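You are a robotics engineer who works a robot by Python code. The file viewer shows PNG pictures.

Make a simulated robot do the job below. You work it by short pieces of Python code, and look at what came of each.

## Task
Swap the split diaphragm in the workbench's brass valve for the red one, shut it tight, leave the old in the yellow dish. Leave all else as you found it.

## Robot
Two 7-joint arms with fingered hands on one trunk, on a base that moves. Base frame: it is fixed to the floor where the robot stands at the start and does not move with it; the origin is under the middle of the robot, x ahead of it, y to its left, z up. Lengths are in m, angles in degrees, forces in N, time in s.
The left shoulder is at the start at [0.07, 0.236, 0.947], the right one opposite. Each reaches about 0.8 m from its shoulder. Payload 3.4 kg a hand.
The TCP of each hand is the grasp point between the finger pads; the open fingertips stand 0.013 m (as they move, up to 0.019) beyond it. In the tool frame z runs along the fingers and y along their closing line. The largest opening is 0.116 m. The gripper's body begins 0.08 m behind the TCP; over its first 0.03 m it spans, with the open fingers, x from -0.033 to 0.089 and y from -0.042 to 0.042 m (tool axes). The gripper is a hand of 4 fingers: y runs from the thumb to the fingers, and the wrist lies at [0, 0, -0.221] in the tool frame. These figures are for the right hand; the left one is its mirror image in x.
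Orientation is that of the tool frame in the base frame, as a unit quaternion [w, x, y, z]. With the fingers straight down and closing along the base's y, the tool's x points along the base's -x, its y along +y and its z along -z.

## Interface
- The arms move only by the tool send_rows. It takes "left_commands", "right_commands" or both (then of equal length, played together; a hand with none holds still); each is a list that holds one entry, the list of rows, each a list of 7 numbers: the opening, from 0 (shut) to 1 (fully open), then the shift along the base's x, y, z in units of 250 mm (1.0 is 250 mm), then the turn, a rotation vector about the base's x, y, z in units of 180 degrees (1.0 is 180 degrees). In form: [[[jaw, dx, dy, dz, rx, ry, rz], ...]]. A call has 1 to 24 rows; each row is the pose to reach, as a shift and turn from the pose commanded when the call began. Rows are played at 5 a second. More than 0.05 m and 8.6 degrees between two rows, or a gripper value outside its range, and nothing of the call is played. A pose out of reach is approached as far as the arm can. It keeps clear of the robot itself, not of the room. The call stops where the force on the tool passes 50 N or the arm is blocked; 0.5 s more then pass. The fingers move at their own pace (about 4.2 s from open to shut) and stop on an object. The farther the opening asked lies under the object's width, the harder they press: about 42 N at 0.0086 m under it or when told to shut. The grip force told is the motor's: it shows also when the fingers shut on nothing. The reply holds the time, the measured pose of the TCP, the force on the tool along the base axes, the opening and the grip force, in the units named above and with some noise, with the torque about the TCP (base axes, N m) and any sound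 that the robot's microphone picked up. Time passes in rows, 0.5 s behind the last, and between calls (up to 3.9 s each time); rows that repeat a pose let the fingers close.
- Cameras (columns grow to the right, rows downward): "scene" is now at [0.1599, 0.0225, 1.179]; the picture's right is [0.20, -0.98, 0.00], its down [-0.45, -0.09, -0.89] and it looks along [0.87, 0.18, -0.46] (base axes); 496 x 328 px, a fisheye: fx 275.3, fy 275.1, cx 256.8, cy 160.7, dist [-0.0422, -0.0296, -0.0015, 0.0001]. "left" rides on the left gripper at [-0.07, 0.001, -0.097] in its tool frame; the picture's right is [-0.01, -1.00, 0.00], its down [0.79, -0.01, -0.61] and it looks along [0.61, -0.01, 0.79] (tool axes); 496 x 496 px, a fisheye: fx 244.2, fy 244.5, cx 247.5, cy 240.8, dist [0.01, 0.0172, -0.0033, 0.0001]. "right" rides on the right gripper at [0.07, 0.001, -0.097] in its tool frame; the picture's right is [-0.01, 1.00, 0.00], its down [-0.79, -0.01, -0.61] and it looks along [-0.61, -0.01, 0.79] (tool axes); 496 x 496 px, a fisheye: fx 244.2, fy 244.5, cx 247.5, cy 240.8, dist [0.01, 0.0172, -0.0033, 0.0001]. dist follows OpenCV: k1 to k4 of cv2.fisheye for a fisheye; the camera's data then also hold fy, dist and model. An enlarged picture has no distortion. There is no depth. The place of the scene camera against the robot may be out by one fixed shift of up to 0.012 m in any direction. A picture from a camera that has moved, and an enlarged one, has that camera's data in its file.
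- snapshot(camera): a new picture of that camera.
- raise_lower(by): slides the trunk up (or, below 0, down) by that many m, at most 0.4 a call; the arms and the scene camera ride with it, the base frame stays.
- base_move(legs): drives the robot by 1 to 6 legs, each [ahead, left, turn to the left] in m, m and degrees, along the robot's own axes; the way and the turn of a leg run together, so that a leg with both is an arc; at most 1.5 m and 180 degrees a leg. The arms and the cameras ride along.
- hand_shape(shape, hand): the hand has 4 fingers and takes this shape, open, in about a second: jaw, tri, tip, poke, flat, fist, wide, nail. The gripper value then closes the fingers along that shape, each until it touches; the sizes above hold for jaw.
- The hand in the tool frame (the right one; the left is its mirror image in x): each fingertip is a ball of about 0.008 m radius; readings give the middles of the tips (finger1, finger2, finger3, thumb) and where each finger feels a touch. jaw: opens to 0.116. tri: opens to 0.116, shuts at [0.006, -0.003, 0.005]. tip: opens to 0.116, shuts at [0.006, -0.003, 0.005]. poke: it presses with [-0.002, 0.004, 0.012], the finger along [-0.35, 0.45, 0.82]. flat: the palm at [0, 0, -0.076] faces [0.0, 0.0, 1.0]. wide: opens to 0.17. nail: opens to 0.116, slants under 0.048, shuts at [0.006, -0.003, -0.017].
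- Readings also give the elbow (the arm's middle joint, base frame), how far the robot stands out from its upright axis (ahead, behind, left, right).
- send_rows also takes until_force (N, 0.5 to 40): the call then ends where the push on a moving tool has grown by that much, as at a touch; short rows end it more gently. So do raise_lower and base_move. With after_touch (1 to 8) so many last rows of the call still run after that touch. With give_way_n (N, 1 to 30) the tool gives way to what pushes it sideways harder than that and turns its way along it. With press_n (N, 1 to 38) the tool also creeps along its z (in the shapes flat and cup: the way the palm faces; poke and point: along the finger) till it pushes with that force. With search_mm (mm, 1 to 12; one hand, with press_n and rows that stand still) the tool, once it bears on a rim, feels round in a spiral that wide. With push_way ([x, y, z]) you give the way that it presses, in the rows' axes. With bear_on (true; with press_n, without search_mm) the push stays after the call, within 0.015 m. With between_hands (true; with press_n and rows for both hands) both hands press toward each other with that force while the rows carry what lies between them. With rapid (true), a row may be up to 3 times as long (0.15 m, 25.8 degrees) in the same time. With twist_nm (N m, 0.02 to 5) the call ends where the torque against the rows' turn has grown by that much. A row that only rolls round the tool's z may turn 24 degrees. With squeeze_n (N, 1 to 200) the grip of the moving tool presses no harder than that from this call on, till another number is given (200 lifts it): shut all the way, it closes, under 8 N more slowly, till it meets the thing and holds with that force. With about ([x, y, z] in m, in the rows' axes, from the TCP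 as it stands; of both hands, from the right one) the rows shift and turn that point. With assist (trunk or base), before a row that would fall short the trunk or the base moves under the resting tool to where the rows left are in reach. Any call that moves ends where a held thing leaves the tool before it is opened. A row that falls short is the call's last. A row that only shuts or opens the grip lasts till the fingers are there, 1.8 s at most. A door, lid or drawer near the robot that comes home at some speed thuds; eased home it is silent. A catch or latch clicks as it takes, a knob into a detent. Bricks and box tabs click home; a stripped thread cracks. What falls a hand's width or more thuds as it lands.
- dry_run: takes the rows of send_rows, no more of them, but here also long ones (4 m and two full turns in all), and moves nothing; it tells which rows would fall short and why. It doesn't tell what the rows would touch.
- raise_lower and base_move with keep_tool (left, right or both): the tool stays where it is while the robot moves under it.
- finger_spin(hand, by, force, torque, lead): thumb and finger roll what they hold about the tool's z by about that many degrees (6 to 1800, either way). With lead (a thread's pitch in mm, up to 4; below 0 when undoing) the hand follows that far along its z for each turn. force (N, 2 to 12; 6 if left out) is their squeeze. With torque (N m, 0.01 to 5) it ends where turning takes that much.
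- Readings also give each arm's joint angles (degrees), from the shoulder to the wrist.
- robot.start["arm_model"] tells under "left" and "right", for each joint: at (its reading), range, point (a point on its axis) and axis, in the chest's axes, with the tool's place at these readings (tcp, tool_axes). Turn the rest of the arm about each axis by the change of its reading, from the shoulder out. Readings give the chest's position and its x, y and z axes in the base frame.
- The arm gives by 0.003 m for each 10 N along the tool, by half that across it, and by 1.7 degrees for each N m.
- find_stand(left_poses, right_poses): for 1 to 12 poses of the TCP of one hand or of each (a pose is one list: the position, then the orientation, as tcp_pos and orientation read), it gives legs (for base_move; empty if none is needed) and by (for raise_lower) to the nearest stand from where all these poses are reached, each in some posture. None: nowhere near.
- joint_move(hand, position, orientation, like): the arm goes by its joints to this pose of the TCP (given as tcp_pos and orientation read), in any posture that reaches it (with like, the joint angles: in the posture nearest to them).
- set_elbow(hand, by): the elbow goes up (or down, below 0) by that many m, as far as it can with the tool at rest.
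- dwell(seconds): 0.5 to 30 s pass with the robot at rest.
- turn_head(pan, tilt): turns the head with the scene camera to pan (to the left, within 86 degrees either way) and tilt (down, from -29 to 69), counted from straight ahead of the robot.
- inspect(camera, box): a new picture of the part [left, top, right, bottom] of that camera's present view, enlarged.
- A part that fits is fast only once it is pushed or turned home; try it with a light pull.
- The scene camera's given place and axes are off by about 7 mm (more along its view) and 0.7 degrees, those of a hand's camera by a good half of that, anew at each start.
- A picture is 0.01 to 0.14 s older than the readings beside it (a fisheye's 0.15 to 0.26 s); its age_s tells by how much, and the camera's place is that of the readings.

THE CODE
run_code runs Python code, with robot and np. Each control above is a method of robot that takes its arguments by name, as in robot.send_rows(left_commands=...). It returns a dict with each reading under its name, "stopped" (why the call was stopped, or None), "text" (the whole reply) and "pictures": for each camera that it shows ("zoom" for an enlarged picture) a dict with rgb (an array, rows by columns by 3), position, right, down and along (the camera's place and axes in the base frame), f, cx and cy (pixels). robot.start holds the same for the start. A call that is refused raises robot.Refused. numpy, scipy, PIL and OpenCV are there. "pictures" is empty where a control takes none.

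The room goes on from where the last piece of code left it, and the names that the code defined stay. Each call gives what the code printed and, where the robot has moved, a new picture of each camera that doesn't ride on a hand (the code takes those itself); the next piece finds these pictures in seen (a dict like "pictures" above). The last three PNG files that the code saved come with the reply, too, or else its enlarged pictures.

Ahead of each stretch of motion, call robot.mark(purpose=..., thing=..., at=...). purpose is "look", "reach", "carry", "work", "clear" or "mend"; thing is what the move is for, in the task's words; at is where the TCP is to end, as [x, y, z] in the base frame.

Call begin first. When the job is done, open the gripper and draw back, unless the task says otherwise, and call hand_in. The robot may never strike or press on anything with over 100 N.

Request:
begin()

```text
The code runs in /workdir/runs/start0.
clock: 0.0
left_tcp_pos: [0.3721, 0.2654, 1.083]
left_orientation: [0.0, -0.001, 1.0, 0.0]
left_force: [0.1, 0.6, 0.3]
left_moment: [0.0, 0.03, -0.01]
left_opening: 0.1162
left_finger_force: 0.1
left_shape: jaw
left_fingertips: [[-0.0181, 0.0659, 0.0054], [0.0191, 0.0669, 0.0048], [0.0191, -0.0663, 0.005], [-0.019, -0.0652, 0.005]]
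left_joint angles: [-6.8, 144.2, 38.9, 83.8, -34.4, 110.9, -61.6]
left_elbow: [0.1193, 0.3837, 1.176]
right_tcp_pos: [0.4057, -0.0729, 1.0627]
right_orientation: [-0.001, 0.001, 1.0, 0.001]
right_force: [0.1, -0.1, -0.1]
right_moment: [0.03, -0.02, 0.02]
right_opening: 0.1159
right_finger_force: 0.1
right_shape: jaw
right_fingertips: [[0.0189, 0.0661, 0.0061], [-0.0189, 0.0654, 0.0058], [-0.019, -0.0654, 0.0051], [0.0186, -0.0666, 0.0056]]
right_joint angles: [136.2, 18.8, -91.0, 71.6, 129.7, -115.2, -28.4]
right_elbow: [0.26, -0.2975, 1.1396]
trunk travel left (down, up): [-0.453, 0.487]
robot x, y, heading: [0.0012, 0.0002, 0.0]
stands out: [0.467, 0.263, 0.459, 0.362]
chest position: [0.0025, 0.0002, 0.9471]
chest axes: [[1.0, 0.0, -0.0022], [0.0, 1.0, -0.0006], [0.0022, 0.0006, 1.0]]
head pan, tilt: [11.5, 27.0]
at 0 s; pictures: scene
```

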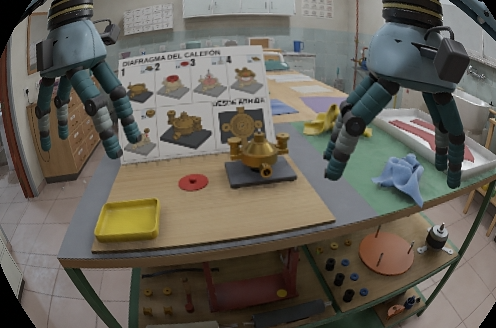

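```python
from PIL import Image
import cv2, json
print(robot.start.keys())
print(robot.start['text'])
print(robot.start['arm_model'])
def save(p,name,scale=1):
    im=Image.fromarray(np.array(p['rgb']).astype(np.uint8))
    if scale!=1: im=im.resize((int(im.width*scale),int(im.height*scale)),Image.LANCZOS)
    im.save(name)
z1=robot.inspect(camera='scene',box=[110,40,280,170])['pictures']['zoom']
z2=robot.inspect(camera='scene',box=[215,120,305,195])['pictures']['zoom']
z3=robot.inspect(camera='scene',box=[85,150,225,250])['pictures']['zoom']
for i,z in enumerate([z1,z2,z3]):
    print({k:(v if k!='rgb' else v.shape) for k,v in z.items()})
```

```text
dict_keys(['stopped', 'text', 'clock', 'left_tcp_pos', 'left_orientation', 'left_force', 'left_moment', 'left_opening', 'left_finger_force', 'left_shape', 'left_fingertips', 'left_joint angles', 'left_elbow', 'right_tcp_pos', 'right_orientation', 'right_force', 'right_moment', 'right_opening', 'right_finger_force', 'right_shape', 'right_fingertips', 'right_joint angles', 'right_elbow', 'trunk travel left (down, up)', 'robot x, y, heading', 'stands out', 'chest position', 'chest axes', 'head pan, tilt', 'pictures', 'arm_model'])
clock: 0.0
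left_tcp_pos: [0.3721, 0.2654, 1.083]
left_orientation: [0.0, -0.001, 1.0, 0.0]
left_force: [0.1, 0.6, 0.3]
left_moment: [0.0, 0.03, -0.01]
left_opening: 0.1162
left_finger_force: 0.1
left_shape: jaw
left_fingertips: [[-0.0181, 0.0659, 0.0054], [0.0191, 0.0669, 0.0048], [0.0191, -0.0663, 0.005], [-0.019, -0.0652, 0.005]]
left_joint angles: [-6.8, 144.2, 38.9, 83.8, -34.4, 110.9, -61.6]
left_elbow: [0.1193, 0.3837, 1.176]
right_tcp_pos: [0.4057, -0.0729, 1.0627]
right_orientation: [-0.001, 0.001, 1.0, 0.001]
right_force: [0.1, -0.1, -0.1]
right_moment: [0.03, -0.02, 0.02]
right_opening: 0.1159
right_finger_force: 0.1
right_shape: jaw
right_fingertips: [[0.0189, 0.0661, 0.0061], [-0.0189, 0.0654, 0.0058], [-0.019, -0.0654, 0.0051], [0.0186, -0.0666, 0.0056]]
right_joint angles: [136.2, 18.8, -91.0, 71.6, 129.7, -115.2, -28.4]
right_elbow: [0.26, -0.2975, 1.1396]
trunk travel left (down, up): [-0.453, 0.487]
robot x, y, heading: [0.0012, 0.0002, 0.0]
stands out: [0.467, 0.263, 0.459, 0.362]
chest position: [0.0025, 0.0002, 0.9471]
chest axes: [[1.0, 0.0, -0.0022], [0.0, 1.0, -0.0006], [0.0022, 0.0006, 1.0]]
head pan, tilt: [11.5, 27.0]
{'left': {'at': [-6.78, 144.17, 38.9, 83.79, -34.4, 110.93, -61.64], 'range': [[-66.0, 170.0], [-23.0, 147.0], [-147.0, 147.0], [2.0, 144.0], [-164.0, 164.0], [-115.0, 115.0], [-172.0, 172.0]], 'point': [[0.068, 0.1686, 0.0003], [0.068, 0.2355, 0.0004], [0.0757, 0.2835, 0.0665], [0.117, 0.3809, 0.2286], [0.1969, 0.3561, 0.2857], [0.3664, 0.2647, 0.36], [0.3666, 0.2647, 0.305]], 'axis': [[0.0, -1.0, -0.0006], [0.9933, 0.0001, -0.1159], [-0.0939, -0.5849, -0.8056], [0.5709, 0.6313, -0.5249], [-0.821, 0.443, -0.3602], [0.474, 0.8805, 0.0026], [-0.004, -0.0008, 1.0]], 'slides': [False, False, False, False, False, False, False], 'tcp': [0.3672, 0.2648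, 0.1386], 'tool_axes': [[-1.0, -0.0011, -0.004], [-0.0011, 1.0, 0.0008], [0.004, 0.0008, -1.0]]}, 'right': {'at': [136.18, 18.85, -90.96, 71.61, 129.68, -115.16, -28.42], 'range': [[-66.0, 170.0], [-23.0, 147.0], [-147.0, 147.0], [2.0, 144.0], [-164.0, 164.0], [-115.0, 115.0], [-172.0, 172.0]], 'point': [[0.068, -0.1698, 0.0001], [0.068, -0.2367, 0.0001], [0.1216, -0.2632, 0.0562], [0.2535, -0.298, 0.1936], [0.3109, -0.2381, 0.2516], [0.3995, -0.0739, 0.3397], [0.3997, -0.0738, 0.2847]], 'axis': [[0.0, -1.0, -0.0006], [0.723, 0.0004, -0.6908], [0.6538, -0.3235, 0.684], [-0.7192, 0.0154, 0.6947], [0.4295, 0.7957, 0.427], [0.8795, -0.4758, 0.0019], [0.0027, 0.0009, -1.0]], 'slides': [False, False, False, False, False, False, False], 'tcp': [0.4001, -0.0737, 0.1183], 'tool_axes': [[-1.0, -0.0002, -0.0027], [-0.0002, 1.0, 0.0009], [0.0027, 0.0009, -1.0]]}}
{'position': array([0.1599, 0.0225, 1.179 ]), 'right': array([ 1.989e-01, -9.800e-01,  2.000e-04]), 'down': array([-0.4466, -0.0908, -0.8901]), 'along': array([ 0.8723,  0.177 , -0.4558]), 'f': 655.5, 'cx': 435.8, 'cy': 414.7, 'age_s': 0.217, 'rgb': (496, 496, 3)}
{'position': array([0.1599, 0.0225, 1.179 ]), 'right': array([ 1.989e-01, -9.800e-01,  2.000e-04]), 'down': array([-0.4466, -0.0908, -0.8901]), 'along': array([ 0.8723,  0.177 , -0.4558]), 'f': 1490.4, 'cx': 229.7, 'cy': 265.5, 'age_s': 0.217, 'rgb': (496, 496, 3)}
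{'position': array([0.1599, 0.0225, 1.179 ]), 'right': array([ 1.989e-01, -9.800e-01,  2.000e-04]), 'down': array([-0.4466, -0.0908, -0.8901]), 'along': array([ 0.8723,  0.177 , -0.4558]), 'f': 739.6, 'cx': 581.8, 'cy': 113.5, 'age_s': 0.217, 'rgb': (496, 496, 3)}
at 0 s; pictures: 002_zoom.png, 003_zoom.png, 004_zoom.png
```

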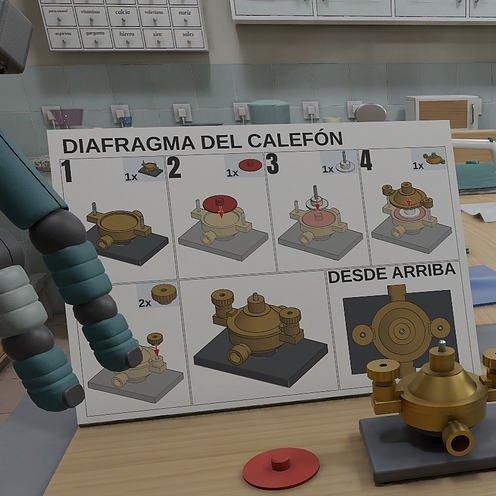

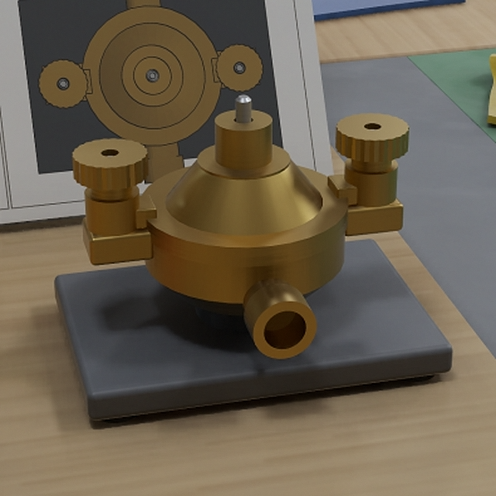

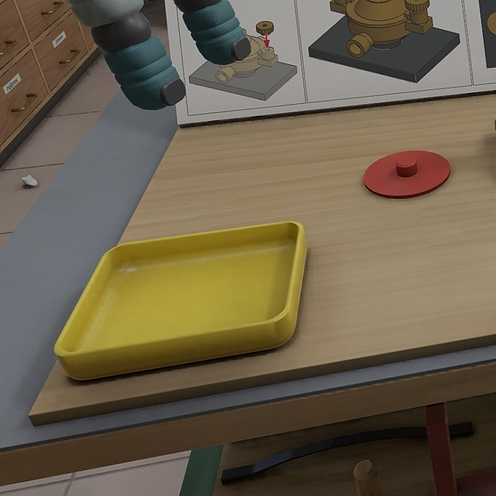

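```python
za=robot.inspect(camera='scene',box=[116,56,196,112])['pictures']['zoom']
zb=robot.inspect(camera='scene',box=[190,50,266,106])['pictures']['zoom']
zc=robot.inspect(camera='scene',box=[120,100,220,164])['pictures']['zoom']
save(za,'a.png',2);save(zb,'b.png',2);save(zc,'c.png',2)
```

```text
at 0 s; pictures: a.png, b.png, c.png
```

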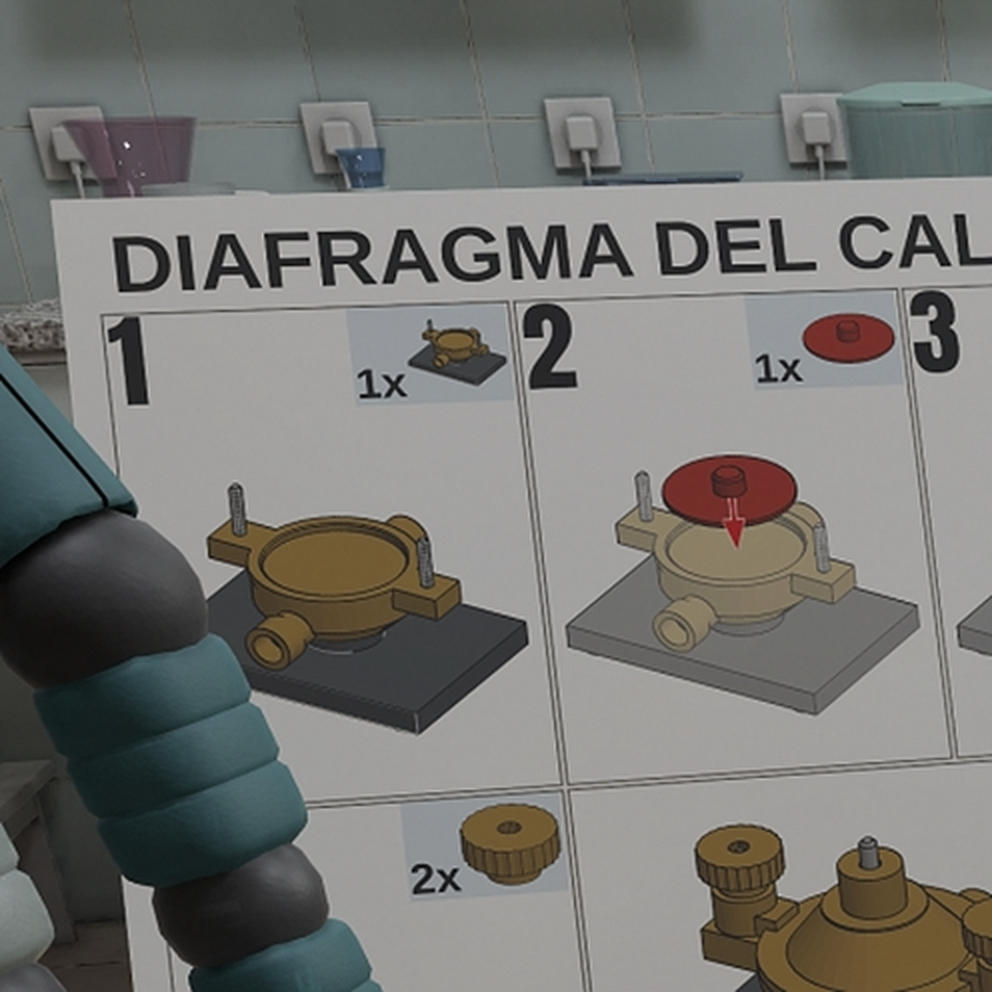

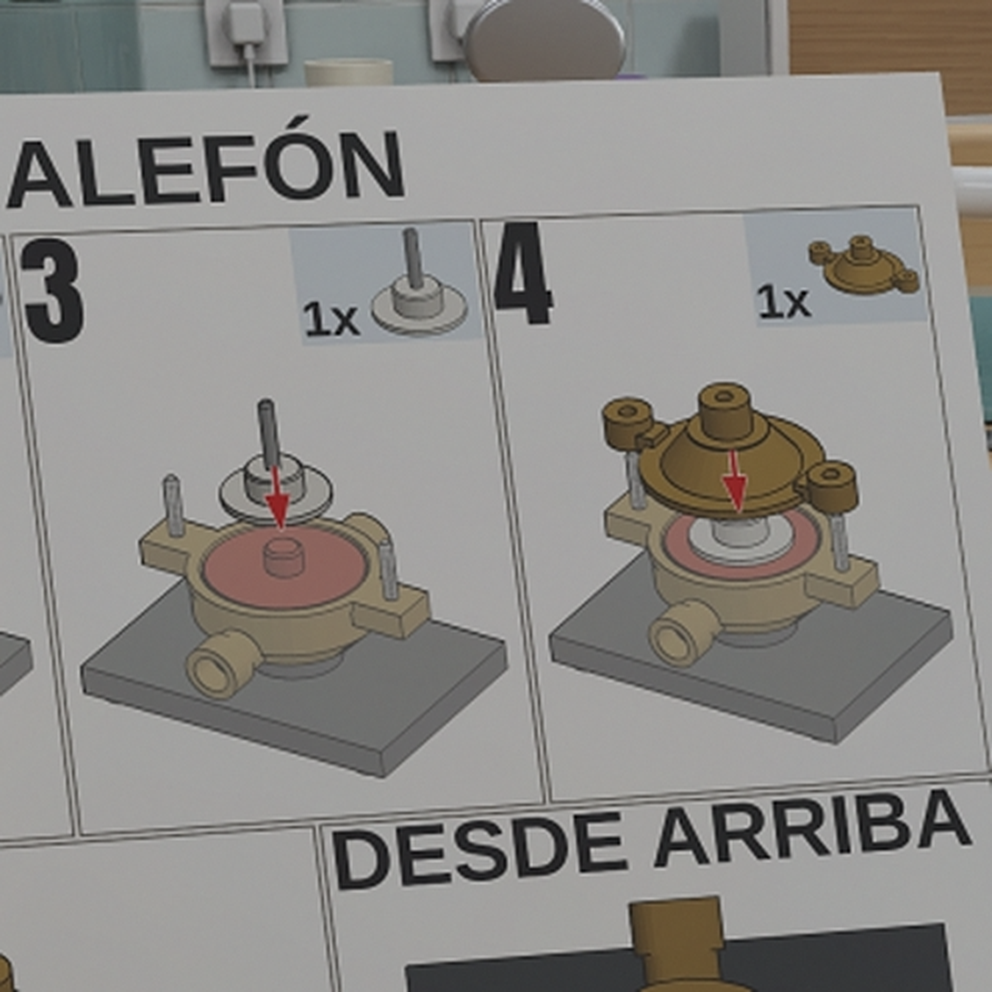

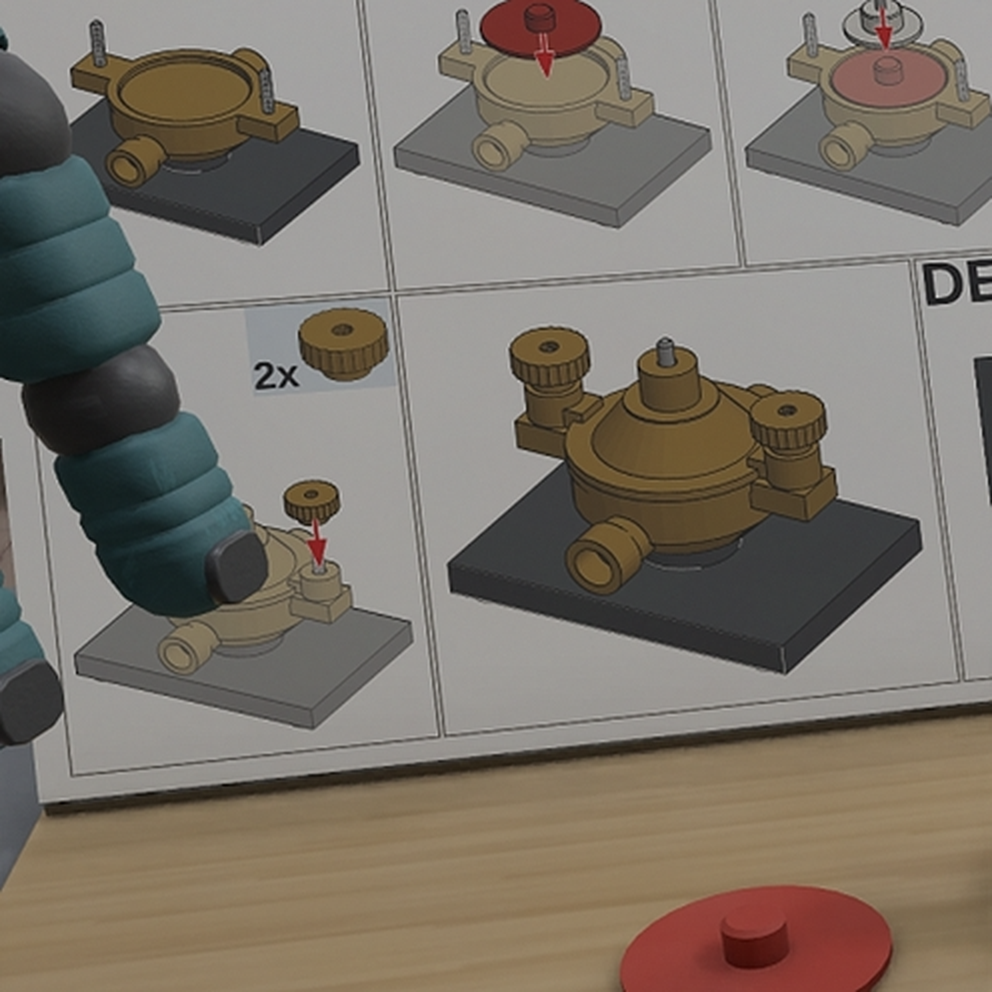

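```python
L0=robot.snapshot(camera='left')['pictures']['left']
R0=robot.snapshot(camera='right')['pictures']['right']
S0=robot.snapshot(camera='scene')['pictures']['scene']
for p in (L0,R0,S0): print({k:(v if k!='rgb' else v.shape) for k,v in p.items()})
save(L0,'a.png',2);save(R0,'b.png',2);save(S0,'c.png',2)
```

```text
{'position': array([0.4408, 0.2662, 1.1802]), 'right': array([ 9.900e-03, -9.999e-01, -7.000e-04]), 'down': array([-0.7945, -0.0084,  0.6072]), 'along': array([-0.6072, -0.0054, -0.7945]), 'f': 244.2, 'cx': 247.5, 'cy': 240.8, 'fy': 244.5, 'dist': array([ 0.01  ,  0.0172, -0.0033,  0.0001]), 'model': 'fisheye', 'age_s': 0.214, 'rgb': (496, 496, 3)}
{'position': array([ 0.3371, -0.0722,  1.1607]), 'right': array([8.7e-03, 1.0e+00, 1.0e-04]), 'down': array([ 0.7955, -0.007 ,  0.6059]), 'along': array([ 0.6059, -0.0051, -0.7956]), 'f': 244.2, 'cx': 247.5, 'cy': 240.8, 'fy': 244.5, 'dist': array([ 0.01  ,  0.0172, -0.0033,  0.0001]), 'model': 'fisheye', 'age_s': 0.243, 'rgb': (496, 496, 3)}
{'position': array([0.1599, 0.0225, 1.179 ]), 'right': array([ 1.989e-01, -9.800e-01,  2.000e-04]), 'down': array([-0.4466, -0.0908, -0.8901]), 'along': array([ 0.8723,  0.177 , -0.4558]), 'f': 275.3, 'cx': 256.8, 'cy': 160.7, 'fy': 275.1, 'dist': array([-0.0422, -0.0296, -0.0015,  0.0001]), 'model': 'fisheye', 'age_s': 0.217, 'rgb': (328, 496, 3)}
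at 0 s; pictures: a.png, b.png, c.png
```

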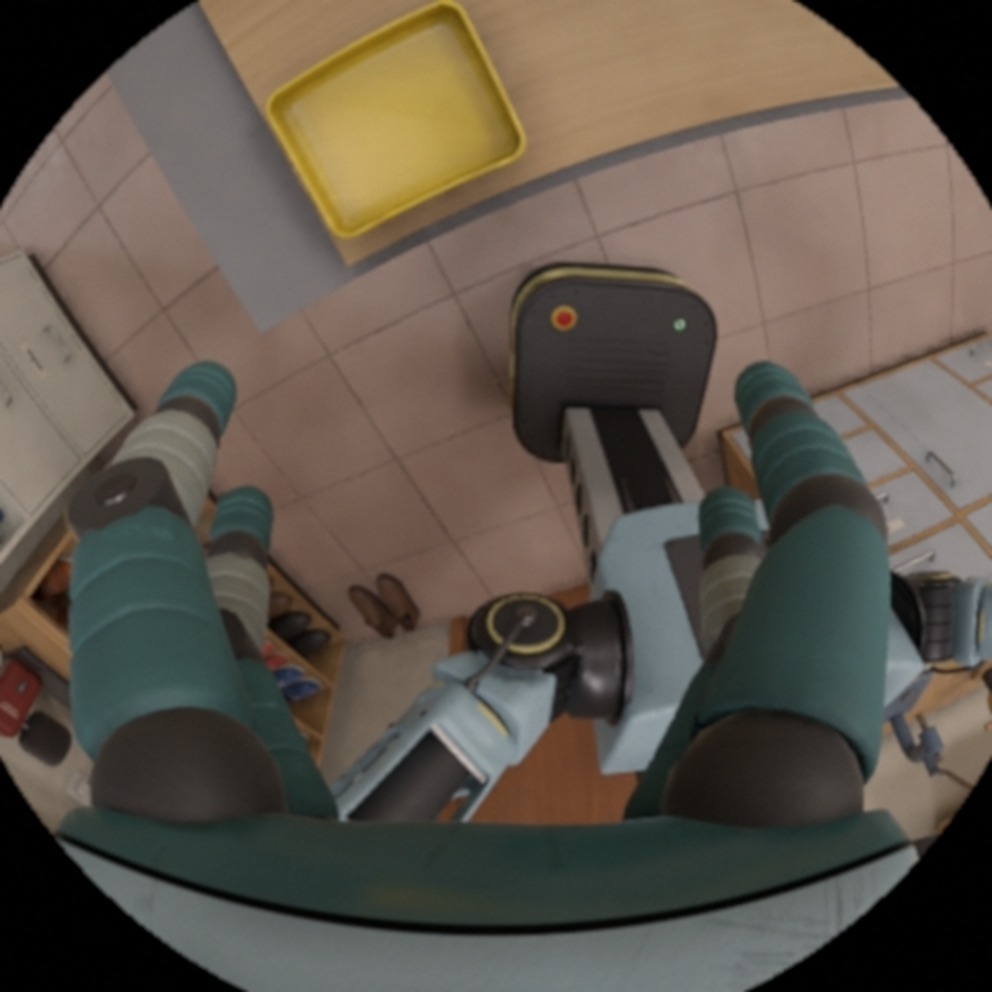

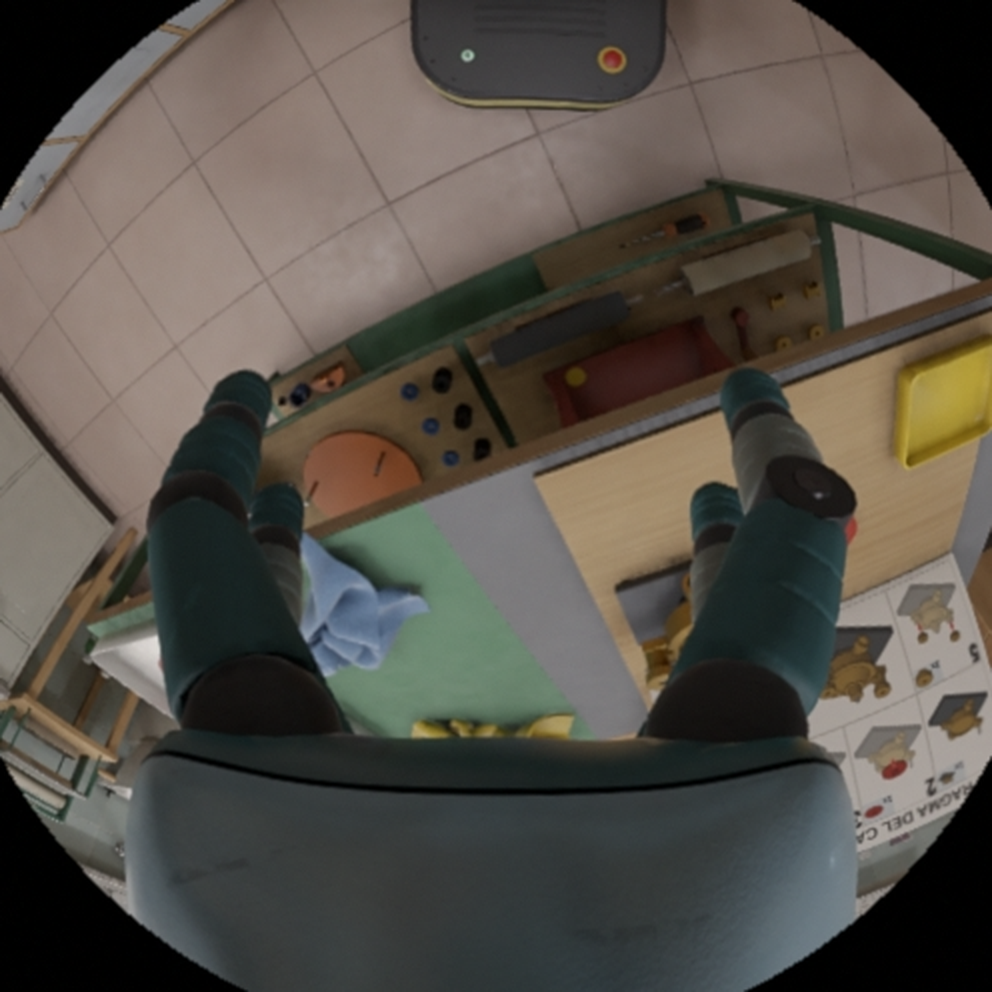

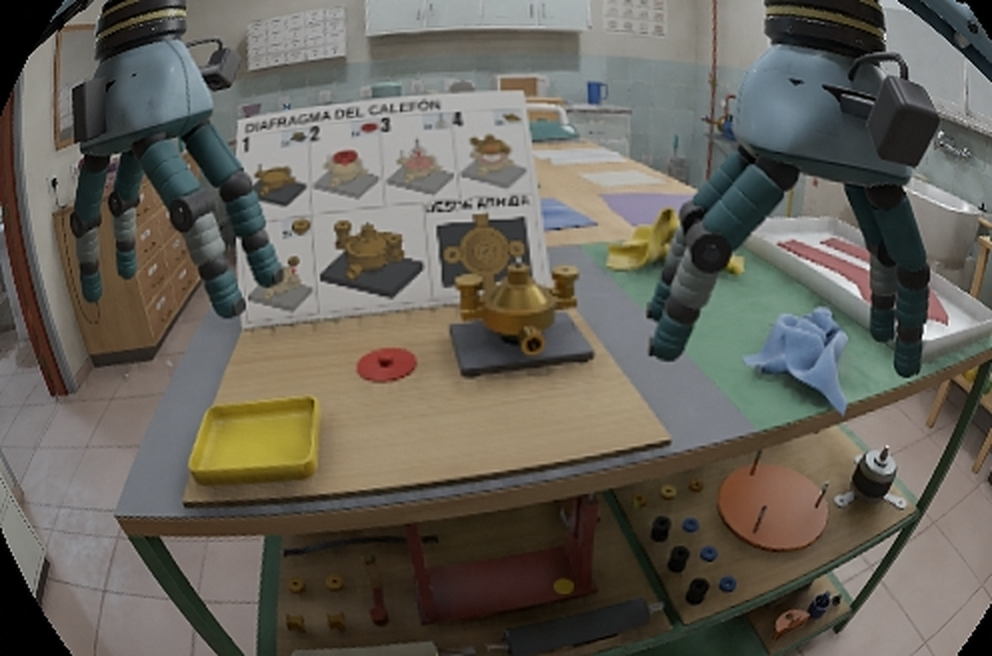

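```python
from scipy.spatial.transform import Rotation as Rot
from scipy.optimize import least_squares
np.set_printoptions(precision=4,suppress=True,linewidth=150)
def ray(p,u,v):
    fx=p['f']; fy=p.get('fy',fx)
    x=(u-p['cx'])/fx; y=(v-p['cy'])/fy
    if p.get('model')=='fisheye':
        k=p['dist']; rd=np.hypot(x,y); th=rd
        for _ in range(30):
            t2=th*th
            f=th*(1+k[0]*t2+k[1]*t2**2+k[2]*t2**3+k[3]*t2**4)-rd
            df=1+3*k[0]*t2+5*k[1]*t2**2+7*k[2]*t2**3+9*k[3]*t2**4
            th-=f/df
        s=np.sin(th)/rd if rd>1e-9 else 1
        c=np.array([x*s,y*s,np.cos(th)])
    else:
        c=np.array([x,y,1.]);c/=np.linalg.norm(c)
    d=c[0]*np.array(p['right'])+c[1]*np.array(p['down'])+c[2]*np.array(p['along'])
    return np.array(p['position'],float),d/np.linalg.norm(d)
def proj(p,X):
    X=np.atleast_2d(X)-np.array(p['position'])
    c=np.stack([X@np.array(p['right']),X@np.array(p['down']),X@np.array(p['along'])],1)
    fx=p['f']; fy=p.get('fy',fx)
    if p.get('model')=='fisheye':
        k=p['dist']; r=np.hypot(c[:,0],c[:,1]); th=np.arctan2(r,c[:,2]); t2=th*th
        rd=th*(1+k[0]*t2+k[1]*t2**2+k[2]*t2**3+k[3]*t2**4)
        x=c[:,0]/r*rd;y=c[:,1]/r*rd
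    else:
        x=c[:,0]/c[:,2];y=c[:,1]/c[:,2]
    return np.stack([x*fx+p['cx'],y*fy+p['cy']],1)
def tri(*rs):
    A=np.zeros((3,3));b=np.zeros(3)
    for o,d in rs:
        M=np.eye(3)-np.outer(d,d);A+=M;b+=M@o
    X=np.linalg.solve(A,b)
    return X,[float(np.linalg.norm((np.eye(3)-np.outer(d,d))@(X-o))) for o,d in rs]
def onz(p,u,v,z):
    o,d=ray(p,u,v);return o+d*(z-o[2])/d[2]
def h(u,s=2): return (u+0.5)/s-0.5
print(tri(ray(S0,h(184),h(500)),ray(L0,h(349),h(266))))
print(tri(ray(z3,29,417),ray(L0,h(349),h(266))))
print(tri(ray(S0,h(670),h(439)),ray(R0,h(534),h(477))))
print('dish',tri(ray(z3,58,353),ray(L0,h(340),h(235))))
print('dish',tri(ray(z3,285,316),ray(L0,h(523),h(150)),ray(R0,h(903),h(372))))
zr=robot.inspect(camera='right',box=[250,220,370,360])['pictures']['zoom']
zs=robot.inspect(camera='scene',box=[215,120,345,230])['pictures']['zoom']
zl=robot.inspect(camera='left',box=[110,0,290,180])['pictures']['zoom']
save(zr,'a.png',2);save(zs,'b.png',2);save(zl,'c.png',2)
```

```text
(array([0.3746, 0.3635, 0.8593]), [0.0004888611930114344, 0.0004888611930116198])
(array([0.3734, 0.3652, 0.8552]), [0.0010869975298886067, 0.0010869975298889647])
(array([ 0.5605, -0.0436,  0.8625]), [0.0013141885573336746, 0.0013141885573337033])
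dish (array([0.3984, 0.3626, 0.8772]), [0.001192315500400663, 0.0011923155004007577])
dish (array([0.4475, 0.2523, 0.8771]), [0.004481661977159473, 0.0014522351225383302, 0.003393146191466696])
at 0 s; pictures: a.png, b.png, c.png
```

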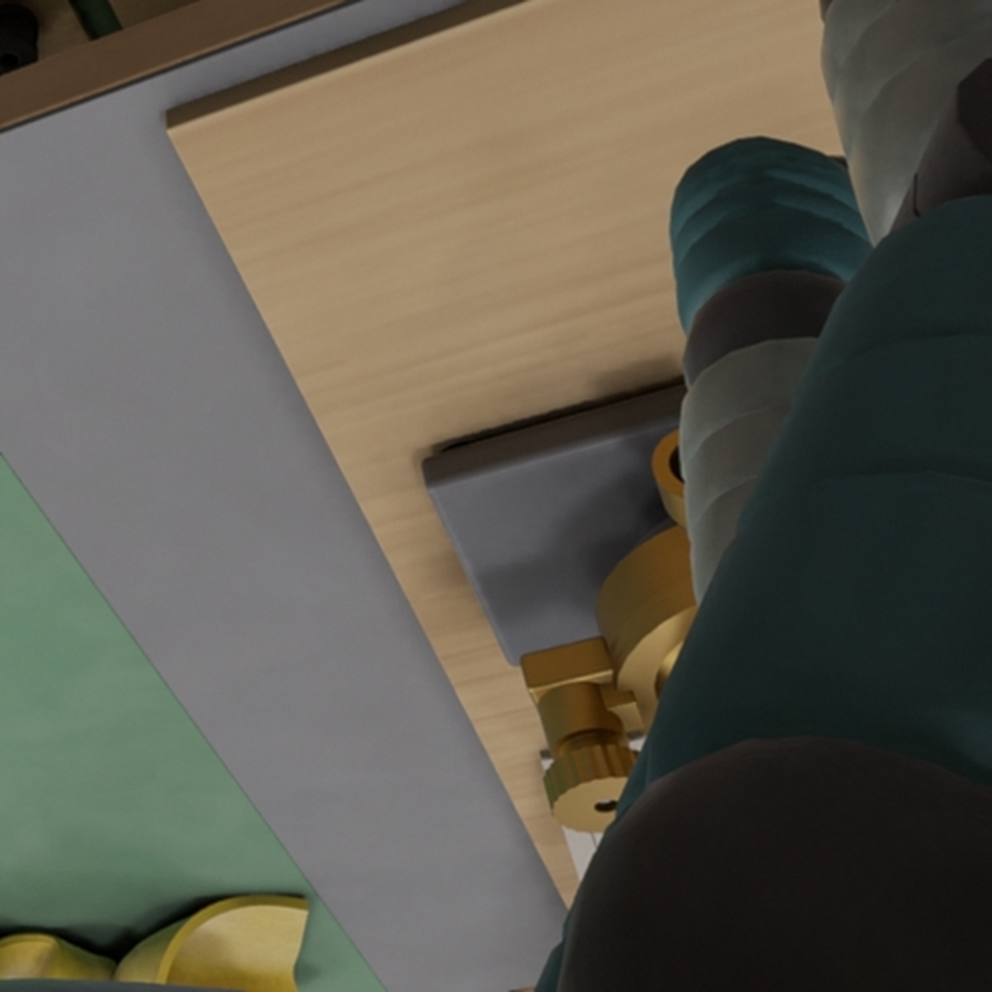

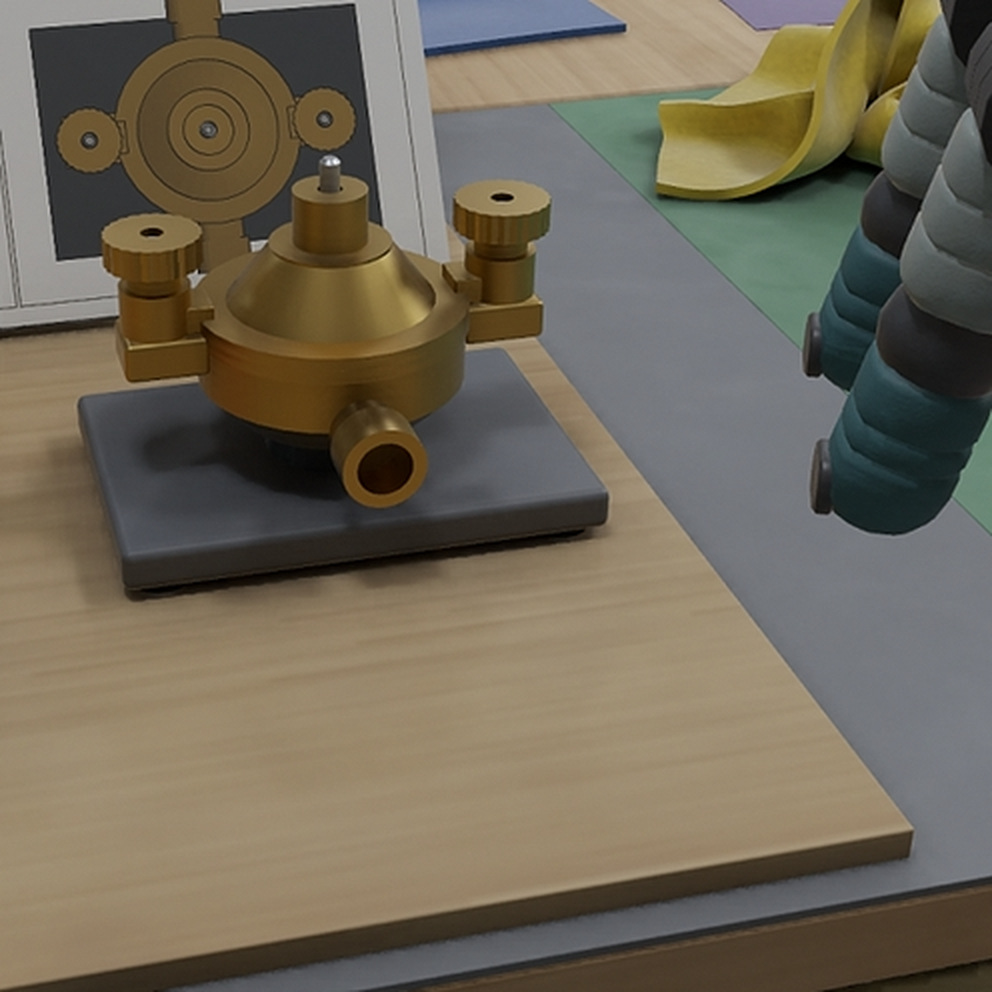

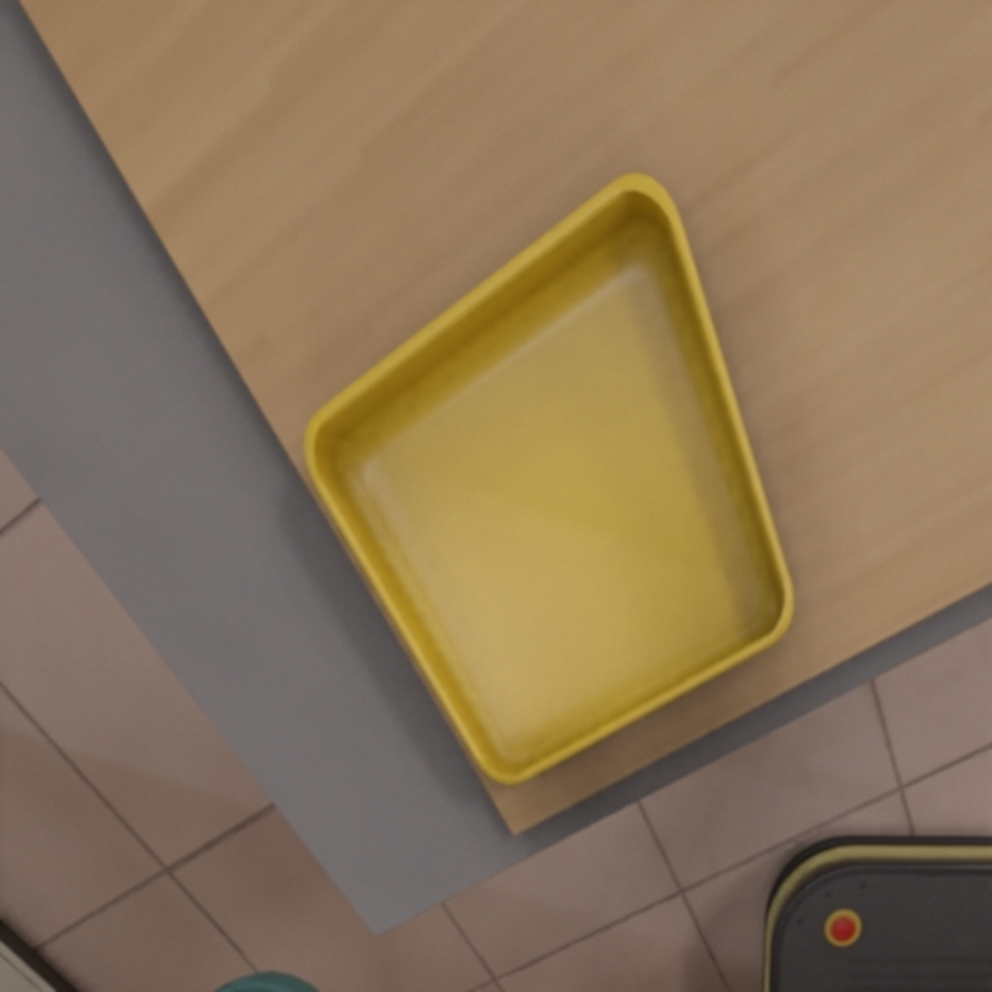

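```python
def r2(p,u,v): return ray(p,h(u),h(v))
print('FR corner',tri(r2(zs,912,829),r2(zr,167,130)))
print('FL corner',tri(ray(z3,29,417),r2(zl,516,835)))
print('nutR top',tri(r2(zs,503,198),r2(zr,606,806)))
print('plate corner',tri(r2(zs,606,493),r2(zr,427,485)))
print('lug corner',tri(r2(zs,543,305),r2(zr,528,690)))
print('table corner',tri(r2(S0,115,517),r2(zl,378,935)))
zt=0.858
for n,(p,u,v) in dict(red=(z3,407,174),redL=(z3,364,180),redR=(z3,451,168),cardL=(z3,180,126),dishc=(z3,183,305)).items():
    print(n,onz(p,u,v,zt))
print('cardR',onz(zs,h(450),h(285),zt))
for z in (0.935,0.94,0.945): print(z,onz(zs,h(503),h(198),z),onz(zs,h(152),h(233),z))
print('plate',[onz(zs,h(u),h(v),0.873) for u,v in [(606,493),(124,557),(79,398),(503,349)]])
print('edge',[onz(S0,h(u),h(v),0.85) for u,v in [(115,517),(500,488),(760,432),(980,352)]])
```

```text
FR corner (array([ 0.5618, -0.0445,  0.8627]), [0.0004166398861307491, 0.00041663988613077483])
FL corner (array([0.3731, 0.3648, 0.8557]), [0.0010683908106162289, 0.0010683908106163167])
nutR top (array([0.7306, 0.0779, 0.9501]), [0.0007762889017868763, 0.000776288901786816])
plate corner (array([0.6872, 0.0381, 0.8745]), [0.0009262009853799456, 0.0009262009853798067])
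lug corner (array([0.7244, 0.0634, 0.9183]), [0.0004525264793198422, 0.0004525264793197494])
table corner (array([0.3267, 0.4422, 0.8453]), [0.0009019822950921328, 0.0009019822950922337])
red [0.6388 0.2661 0.858 ]
redL [0.6233 0.2965 0.858 ]
redR [0.655 0.234 0.858]
cardL [0.6757 0.505  0.858 ]
dishc [0.4636 0.3414 0.858 ]
cardR [0.8676 0.1108 0.858 ]
0.935 [0.7703 0.0821 0.935 ] [0.7186 0.1874 0.935 ]
0.94 [0.7578 0.0809 0.94  ] [0.7072 0.184  0.94  ]
0.945 [0.7453 0.0797 0.945 ] [0.6957 0.1806 0.945 ]
plate [array([0.6912, 0.0388, 0.873 ]), array([0.6267, 0.1725, 0.873 ]), array([0.7193, 0.215 , 0.873 ]), array([0.7843, 0.081 , 0.873 ])]
edge [array([0.3246, 0.4351, 0.85  ]), array([0.4858, 0.1007, 0.85  ]), array([ 0.5995, -0.1421,  0.85  ]), array([ 0.8364, -0.6343,  0.85  ])]
at 0 s; pictures: none, as the robot has not moved
```

```python
AM=robot.start['arm_model']
def fk(hand,q):
    m=AM[hand]; R=np.eye(3); t=np.zeros(3); pts=[]
    for i in range(7):
        a=np.array(m['axis'][i]);a/=np.linalg.norm(a);p=np.array(m['point'][i])
        pts.append(R@p+t)
        Ri=Rot.from_rotvec(a*np.radians(q[i]-m['at'][i])).as_matrix()
        t=R@(p-Ri@p)+t; R=R@Ri
    return R@np.array(m['tcp'])+t, R@np.array(m['tool_axes']).T, pts
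def Rdown(yaw): return Rot.from_euler('z',yaw,degrees=True).as_matrix()@np.diag([-1.,1,-1])
def ik(hand,P,Rm,q0=None):
    m=AM[hand];rg=np.array(m['range']);mid=rg.mean(1);half=(rg[:,1]-rg[:,0])/2
    q0=np.clip(np.array(m['at'] if q0 is None else q0),rg[:,0]+1,rg[:,1]-1)
    def f(q):
        p,R,_=fk(hand,q)
        return np.r_[(p-P)*1000,Rot.from_matrix(R@Rm.T).as_rotvec()*300,((q-mid)/half)**3*0.5]
    s=least_squares(f,q0,bounds=(rg[:,0],rg[:,1]))
    return s.x,np.linalg.norm(s.fun[:6])
for z in (0.1,0.2,0.3): print('base front',onz(R0,h(540),h(108),z), onz(L0,h(610),h(263),z))
print('estop',tri(r2(R0,612,59),r2(L0,564,318)))
print('leg foot',onz(R0,h(712),h(184),0.0))
print('lower rail',tri(r2(R0,815,209),r2(S0,262,655)))
for dz in (0.1,0.2,0.3):
  for hand,yaw,P in [('right',90,(0.52,-0.055,0.945)),('right',90,(0.52,0,1.03)),('left',90,(0.52,0,0.92)),('left',90,(0.52,0,1.03)),('left',90,(0.385,0.285,0.88)),('left',90,(0.40,0.1,0.87))]:
    q,e=ik(hand,np.array(P)-[0,0,0.947+dz],Rdown(yaw))
    print(dz,hand,P,q.round(0),round(e,2),fk(hand,q)[2][3].round(2))
```

```text
base front [0.2233 0.0164 0.1   ] [0.2265 0.0119 0.1   ]
base front [0.234 0.008 0.2  ] [0.2463 0.0355 0.2   ]
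base front [ 0.2447 -0.0003  0.3   ] [0.2661 0.059  0.3   ]
estop (array([0.138 , 0.1272, 0.2429]), [0.001583128671138411, 0.0015831286711384751])
leg foot [0.352  0.4333 0.    ]
lower rail (array([0.3561, 0.3647, 0.5668]), [0.020879440332175554, 0.02087944033217558])
0.1 right (0.52, -0.055, 0.945) [ 109.   16.  -96.   72.  107.  -95. -125.] 0.0 [ 0.32 -0.29  0.08]
0.1 right (0.52, 0, 1.03) [ 116.    0.  -94.   49.  112. -104. -129.] 0.0 [ 0.31 -0.21  0.12]
0.1 left (0.52, 0, 0.92) [-66. 147.  77.  99. -71.  77.  63.] 97.61 [0.29 0.36 0.09]
0.1 left (0.52, 0, 1.03) [-65. 147.  90.  93. -69.  90.  62.] 108.36 [0.29 0.36 0.1 ]
0.1 left (0.385, 0.285, 0.88) [-23. 120.  25. 123. -67.  74.  43.] 0.0 [0.15 0.47 0.13]
0.1 left (0.4, 0.1, 0.87) [-54. 147.  60. 115. -65.  71.  69.] 0.0 [0.27 0.36 0.13]
0.2 right (0.52, -0.055, 0.945) [  97.   19.  -96.   77.   97.  -88. -122.] 0.0 [ 0.33 -0.3   0.03]
0.2 right (0.52, 0, 1.03) [ 106.    6.  -95.   64.  106.  -94. -123.] 0.0 [ 0.33 -0.24  0.07]
0.2 left (0.52, 0, 0.92) [-66. 147.  64. 104. -74.  63.  64.] 108.42 [0.3  0.36 0.09]
0.2 left (0.52, 0, 1.03) [-66. 147.  78.  98. -71.  78.  63.] 97.62 [0.29 0.36 0.1 ]
0.2 left (0.385, 0.285, 0.88) [-39. 122.  22. 124. -79.  59.  48.] 0.0 [0.19 0.46 0.11]
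0.2 left (0.4, 0.1, 0.87) [-66. 147.  55. 116. -80.  61.  75.] 10.17 [0.3  0.36 0.08]
0.3 right (0.52, -0.055, 0.945) [  83.   18.  -95.   75.   85.  -82. -122.] 0.0 [ 0.33 -0.29 -0.03]
0.3 right (0.52, 0, 1.03) [  94.    8.  -95.   68.   95.  -87. -120.] 0.0 [ 0.34 -0.25  0.02]
0.3 left (0.52, 0, 0.92) [-66. 147.  52. 108. -78.  49.  65.] 138.83 [0.3  0.37 0.08]
0.3 left (0.52, 0, 1.03) [-66. 147.  65. 103. -74.  64.  64.] 106.45 [0.3  0.36 0.09]
0.3 left (0.385, 0.285, 0.88) [-58. 130.  22. 117. -89.  43.  54.] 0.0 [0.24 0.44 0.08]
0.3 left (0.4, 0.1, 0.87) [-66. 147.  39. 119. -89.  43.  77.] 58.47 [0.3  0.37 0.08]
at 0 s; pictures: none, as the robot has not moved
```

```python
for dz in (0.15,0.22):
  for hand,yaw,P in [('right',-90,(0.523,-0.235,0.945)),('right',-90,(0.523,-0.125,0.945)),('right',-90,(0.523,-0.18,1.04)),('right',-90,(0.523,-0.025,0.87)),('right',-90,(0.387,0.104,0.88)),('right',-90,(0.387,0.104,0.98)),('right',-90,(0.39,-0.2,0.87)),('right',-90,(0.39,-0.1,1.0))]:
    q,e=ik(hand,np.array(P)-[0,0,0.947+dz],Rdown(yaw))
    print(dz,hand,P,q.round(0),round(e,2),fk(hand,q)[2][3].round(2))
```

```text
0.15 right (0.523, -0.235, 0.945) [105.  45. -99.  86. 100. -93.  41.] 0.0 [ 0.27 -0.41  0.05]
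0.15 right (0.523, -0.125, 0.945) [105.  29. -99.  82. 103. -91.  52.] 0.0 [ 0.31 -0.35  0.06]
0.15 right (0.523, -0.18, 1.04) [ 117.   33. -101.   77.  111.  -99.   43.] 0.0 [ 0.29 -0.36  0.11]
0.15 right (0.523, -0.025, 0.87) [ 93.  13. -96.  72.  95. -86.  59.] 0.0 [ 0.34 -0.27  0.01]
0.15 right (0.387, 0.104, 0.88) [ 97.  -3. -96.  84.  98. -84.  86.] 0.0 [ 0.34 -0.2   0.03]
0.15 right (0.387, 0.104, 0.98) [111.  -3. -93.  80. 111. -90.  83.] 0.0 [ 0.32 -0.19  0.1 ]
0.15 right (0.39, -0.2, 0.87) [ 94.  60. -96. 124.  91. -87.  64.] 0.0 [ 0.23 -0.46  0.01]
0.15 right (0.39, -0.1, 1.0) [117.  38. -97. 112. 114. -92.  73.] 0.0 [ 0.28 -0.38  0.1 ]
0.22 right (0.523, -0.235, 0.945) [ 94.  46. -96.  88.  93. -87.  42.] 0.0 [ 0.28 -0.41  0.01]
0.22 right (0.523, -0.125, 0.945) [ 95.  30. -97.  84.  95. -86.  53.] 0.0 [ 0.32 -0.35  0.02]
0.22 right (0.523, -0.18, 1.04) [ 108.   37. -100.   84.  104.  -93.   46.] 0.0 [ 0.29 -0.38  0.07]
0.22 right (0.523, -0.025, 0.87) [ 83.  12. -94.  69.  85. -83.  58.] 0.0 [ 0.34 -0.26 -0.03]
0.22 right (0.387, 0.104, 0.88) [ 85.  -3. -97.  83.  86. -83.  86.] 0.0 [ 0.34 -0.19 -0.03]
0.22 right (0.387, 0.104, 0.98) [101.  -3. -95.  84. 102. -86.  85.] 0.0 [ 0.33 -0.2   0.05]
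0.22 right (0.39, -0.2, 0.87) [ 79.  59. -92. 122.  79. -83.  63.] 0.0 [ 0.23 -0.46 -0.03]
0.22 right (0.39, -0.1, 1.0) [108.  39. -99. 116. 104. -87.  76.] 0.0 [ 0.29 -0.39  0.07]
at 0 s; pictures: none, as the robot has not moved
```

```python
def brief(r):
    keys=['stopped','clock','right_tcp_pos','right_orientation','right_force','right_moment','right_opening','right_finger_force','right_shape','right_fingertips','right_joint angles']
    for line in r['text'].split('\n'):
        if not line.startswith('left_') and not line.startswith(('stands','chest axes','head pan','trunk travel','right_elbow')): print(line)
robot.mark(purpose='reach',thing='brass valve',at=[0.555,0.173,1.063])
r=robot.base_move(legs=[[0.169,0.028,25.5]]); print(r['text'])
r=robot.raise_lower(by=0.15,keep_tool='right'); brief(r)
robot.mark(purpose='look',thing='brass valve',at=list(r['right_tcp_pos']))
r=robot.turn_head(pan=-12,tilt=48); print(r['text'])
last=r
```

```text
clock: 2.3
left_tcp_pos: [0.381, 0.4652, 1.0829]
left_orientation: [-0.001, -0.221, 0.975, 0.0]
left_force: [0.0, -0.6, -0.1]
left_moment: [0.03, -0.05, 0.01]
left_opening: 0.1162
left_finger_force: 0.0
left_shape: jaw
left_fingertips: [[-0.0181, 0.0659, 0.0054], [0.0191, 0.0669, 0.0048], [0.0191, -0.0663, 0.005], [-0.019, -0.0652, 0.005]]
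left_joint angles: [-6.8, 144.2, 38.9, 83.7, -34.4, 111.0, -61.7]
left_elbow: [0.1023, 0.4623, 1.1752]
right_tcp_pos: [0.5553, 0.1738, 1.0634]
right_orientation: [-0.001, -0.222, 0.975, 0.0]
right_force: [-0.2, 0.5, -0.3]
right_moment: [0.0, -0.01, 0.0]
right_opening: 0.1159
right_finger_force: 0.1
right_shape: jaw
right_fingertips: [[0.0189, 0.0661, 0.0061], [-0.0189, 0.0654, 0.0058], [-0.019, -0.0654, 0.0051], [0.0186, -0.0666, 0.0056]]
right_joint angles: [136.2, 18.8, -90.9, 71.6, 129.7, -115.2, -28.4]
right_elbow: [0.5211, -0.0938, 1.1399]
trunk travel left (down, up): [-0.453, 0.487]
robot x, y, heading: [0.1651, 0.067, 25.8]
stands out: [0.467, 0.263, 0.459, 0.362]
chest position: [0.1617, 0.0663, 0.9466]
chest axes: [[0.9022, 0.4312, -0.0018], [-0.4312, 0.9022, -0.0005], [0.0014, 0.0012, 1.0]]
head pan, tilt: [11.5, 27.0]
clock: 5.1
right_tcp_pos: [0.5553, 0.1741, 1.0629]
right_orientation: [-0.001, -0.222, 0.975, 0.0]
right_force: [0.3, -0.3, 0.5]
right_moment: [-0.01, 0.01, -0.01]
right_opening: 0.1159
right_finger_force: 0.0
right_shape: jaw
right_fingertips: [[0.0189, 0.0661, 0.0061], [-0.0189, 0.0654, 0.0058], [-0.019, -0.0654, 0.0051], [0.0186, -0.0666, 0.0056]]
right_joint angles: [125.9, 29.6, -97.2, 100.0, 122.5, -95.5, -20.1]
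robot x, y, heading: [0.1652, 0.067, 25.8]
chest position: [0.1613, 0.0652, 1.097]
clock: 6.4
left_tcp_pos: [0.3808, 0.4643, 1.2334]
left_orientation: [-0.001, -0.221, 0.975, 0.0]
left_force: [-0.1, -0.6, 0.7]
left_moment: [0.01, -0.02, -0.02]
left_opening: 0.1162
left_finger_force: 0.0
left_shape: jaw
left_fingertips: [[-0.0181, 0.0659, 0.0054], [0.0191, 0.0669, 0.0048], [0.0191, -0.0663, 0.005], [-0.019, -0.0652, 0.005]]
left_joint angles: [-6.7, 144.2, 38.8, 83.8, -34.3, 111.0, -61.7]
left_elbow: [0.1035, 0.4601, 1.3227]
right_tcp_pos: [0.5553, 0.1742, 1.0633]
right_orientation: [-0.001, -0.222, 0.975, 0.0]
right_force: [0.0, 0.8, 0.5]
right_moment: [0.01, -0.02, -0.01]
right_opening: 0.1159
right_finger_force: 0.1
right_shape: jaw
right_fingertips: [[0.0189, 0.0661, 0.0061], [-0.0189, 0.0654, 0.0058], [-0.019, -0.0654, 0.0051], [0.0186, -0.0666, 0.0056]]
right_joint angles: [125.9, 29.6, -97.2, 100.0, 122.5, -95.5, -20.1]
right_elbow: [0.5601, -0.129, 1.2427]
trunk travel left (down, up): [-0.603, 0.337]
robot x, y, heading: [0.1652, 0.067, 25.8]
stands out: [0.468, 0.263, 0.459, 0.409]
chest position: [0.1613, 0.0653, 1.0971]
chest axes: [[0.9022, 0.4312, -0.0022], [-0.4312, 0.9022, -0.0005], [0.0018, 0.0014, 1.0]]
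head pan, tilt: [-12.0, 47.9]
at 6 s; pictures: scene
```

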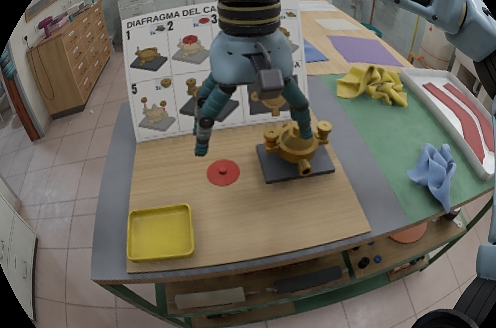

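```python
def snap(c): return robot.snapshot(camera=c)['pictures'][c]
def zoom(c,X,size,full=None):
    full=full or snap(c)
    u,v=proj(full,X)[0]; H,W=full['rgb'].shape[:2]
    l=int(np.clip(u-size/2,0,W-size)); t=int(np.clip(v-size/2,0,H-size))
    return robot.inspect(camera=c,box=[l,t,l+size,t+size])['pictures']['zoom']
S1=snap('scene');R1=snap('right')
V=np.array([0.707,0.127,0.92])
s1v=zoom('scene',V,88,S1); r1v=zoom('right',V,88,R1)
r1red=zoom('right',[0.635,0.265,0.86],82,R1); s1red=zoom('scene',[0.635,0.265,0.86],82,S1)
save(R1,'a.png',2);save(s1v,'b.png',2);save(r1v,'c.png',2)
print(S1['position'],R1['position'])
```

```text
[0.2973 0.1092 1.2915] [0.4923 0.1441 1.1617]
at 6 s; pictures: a.png, b.png, c.png
```

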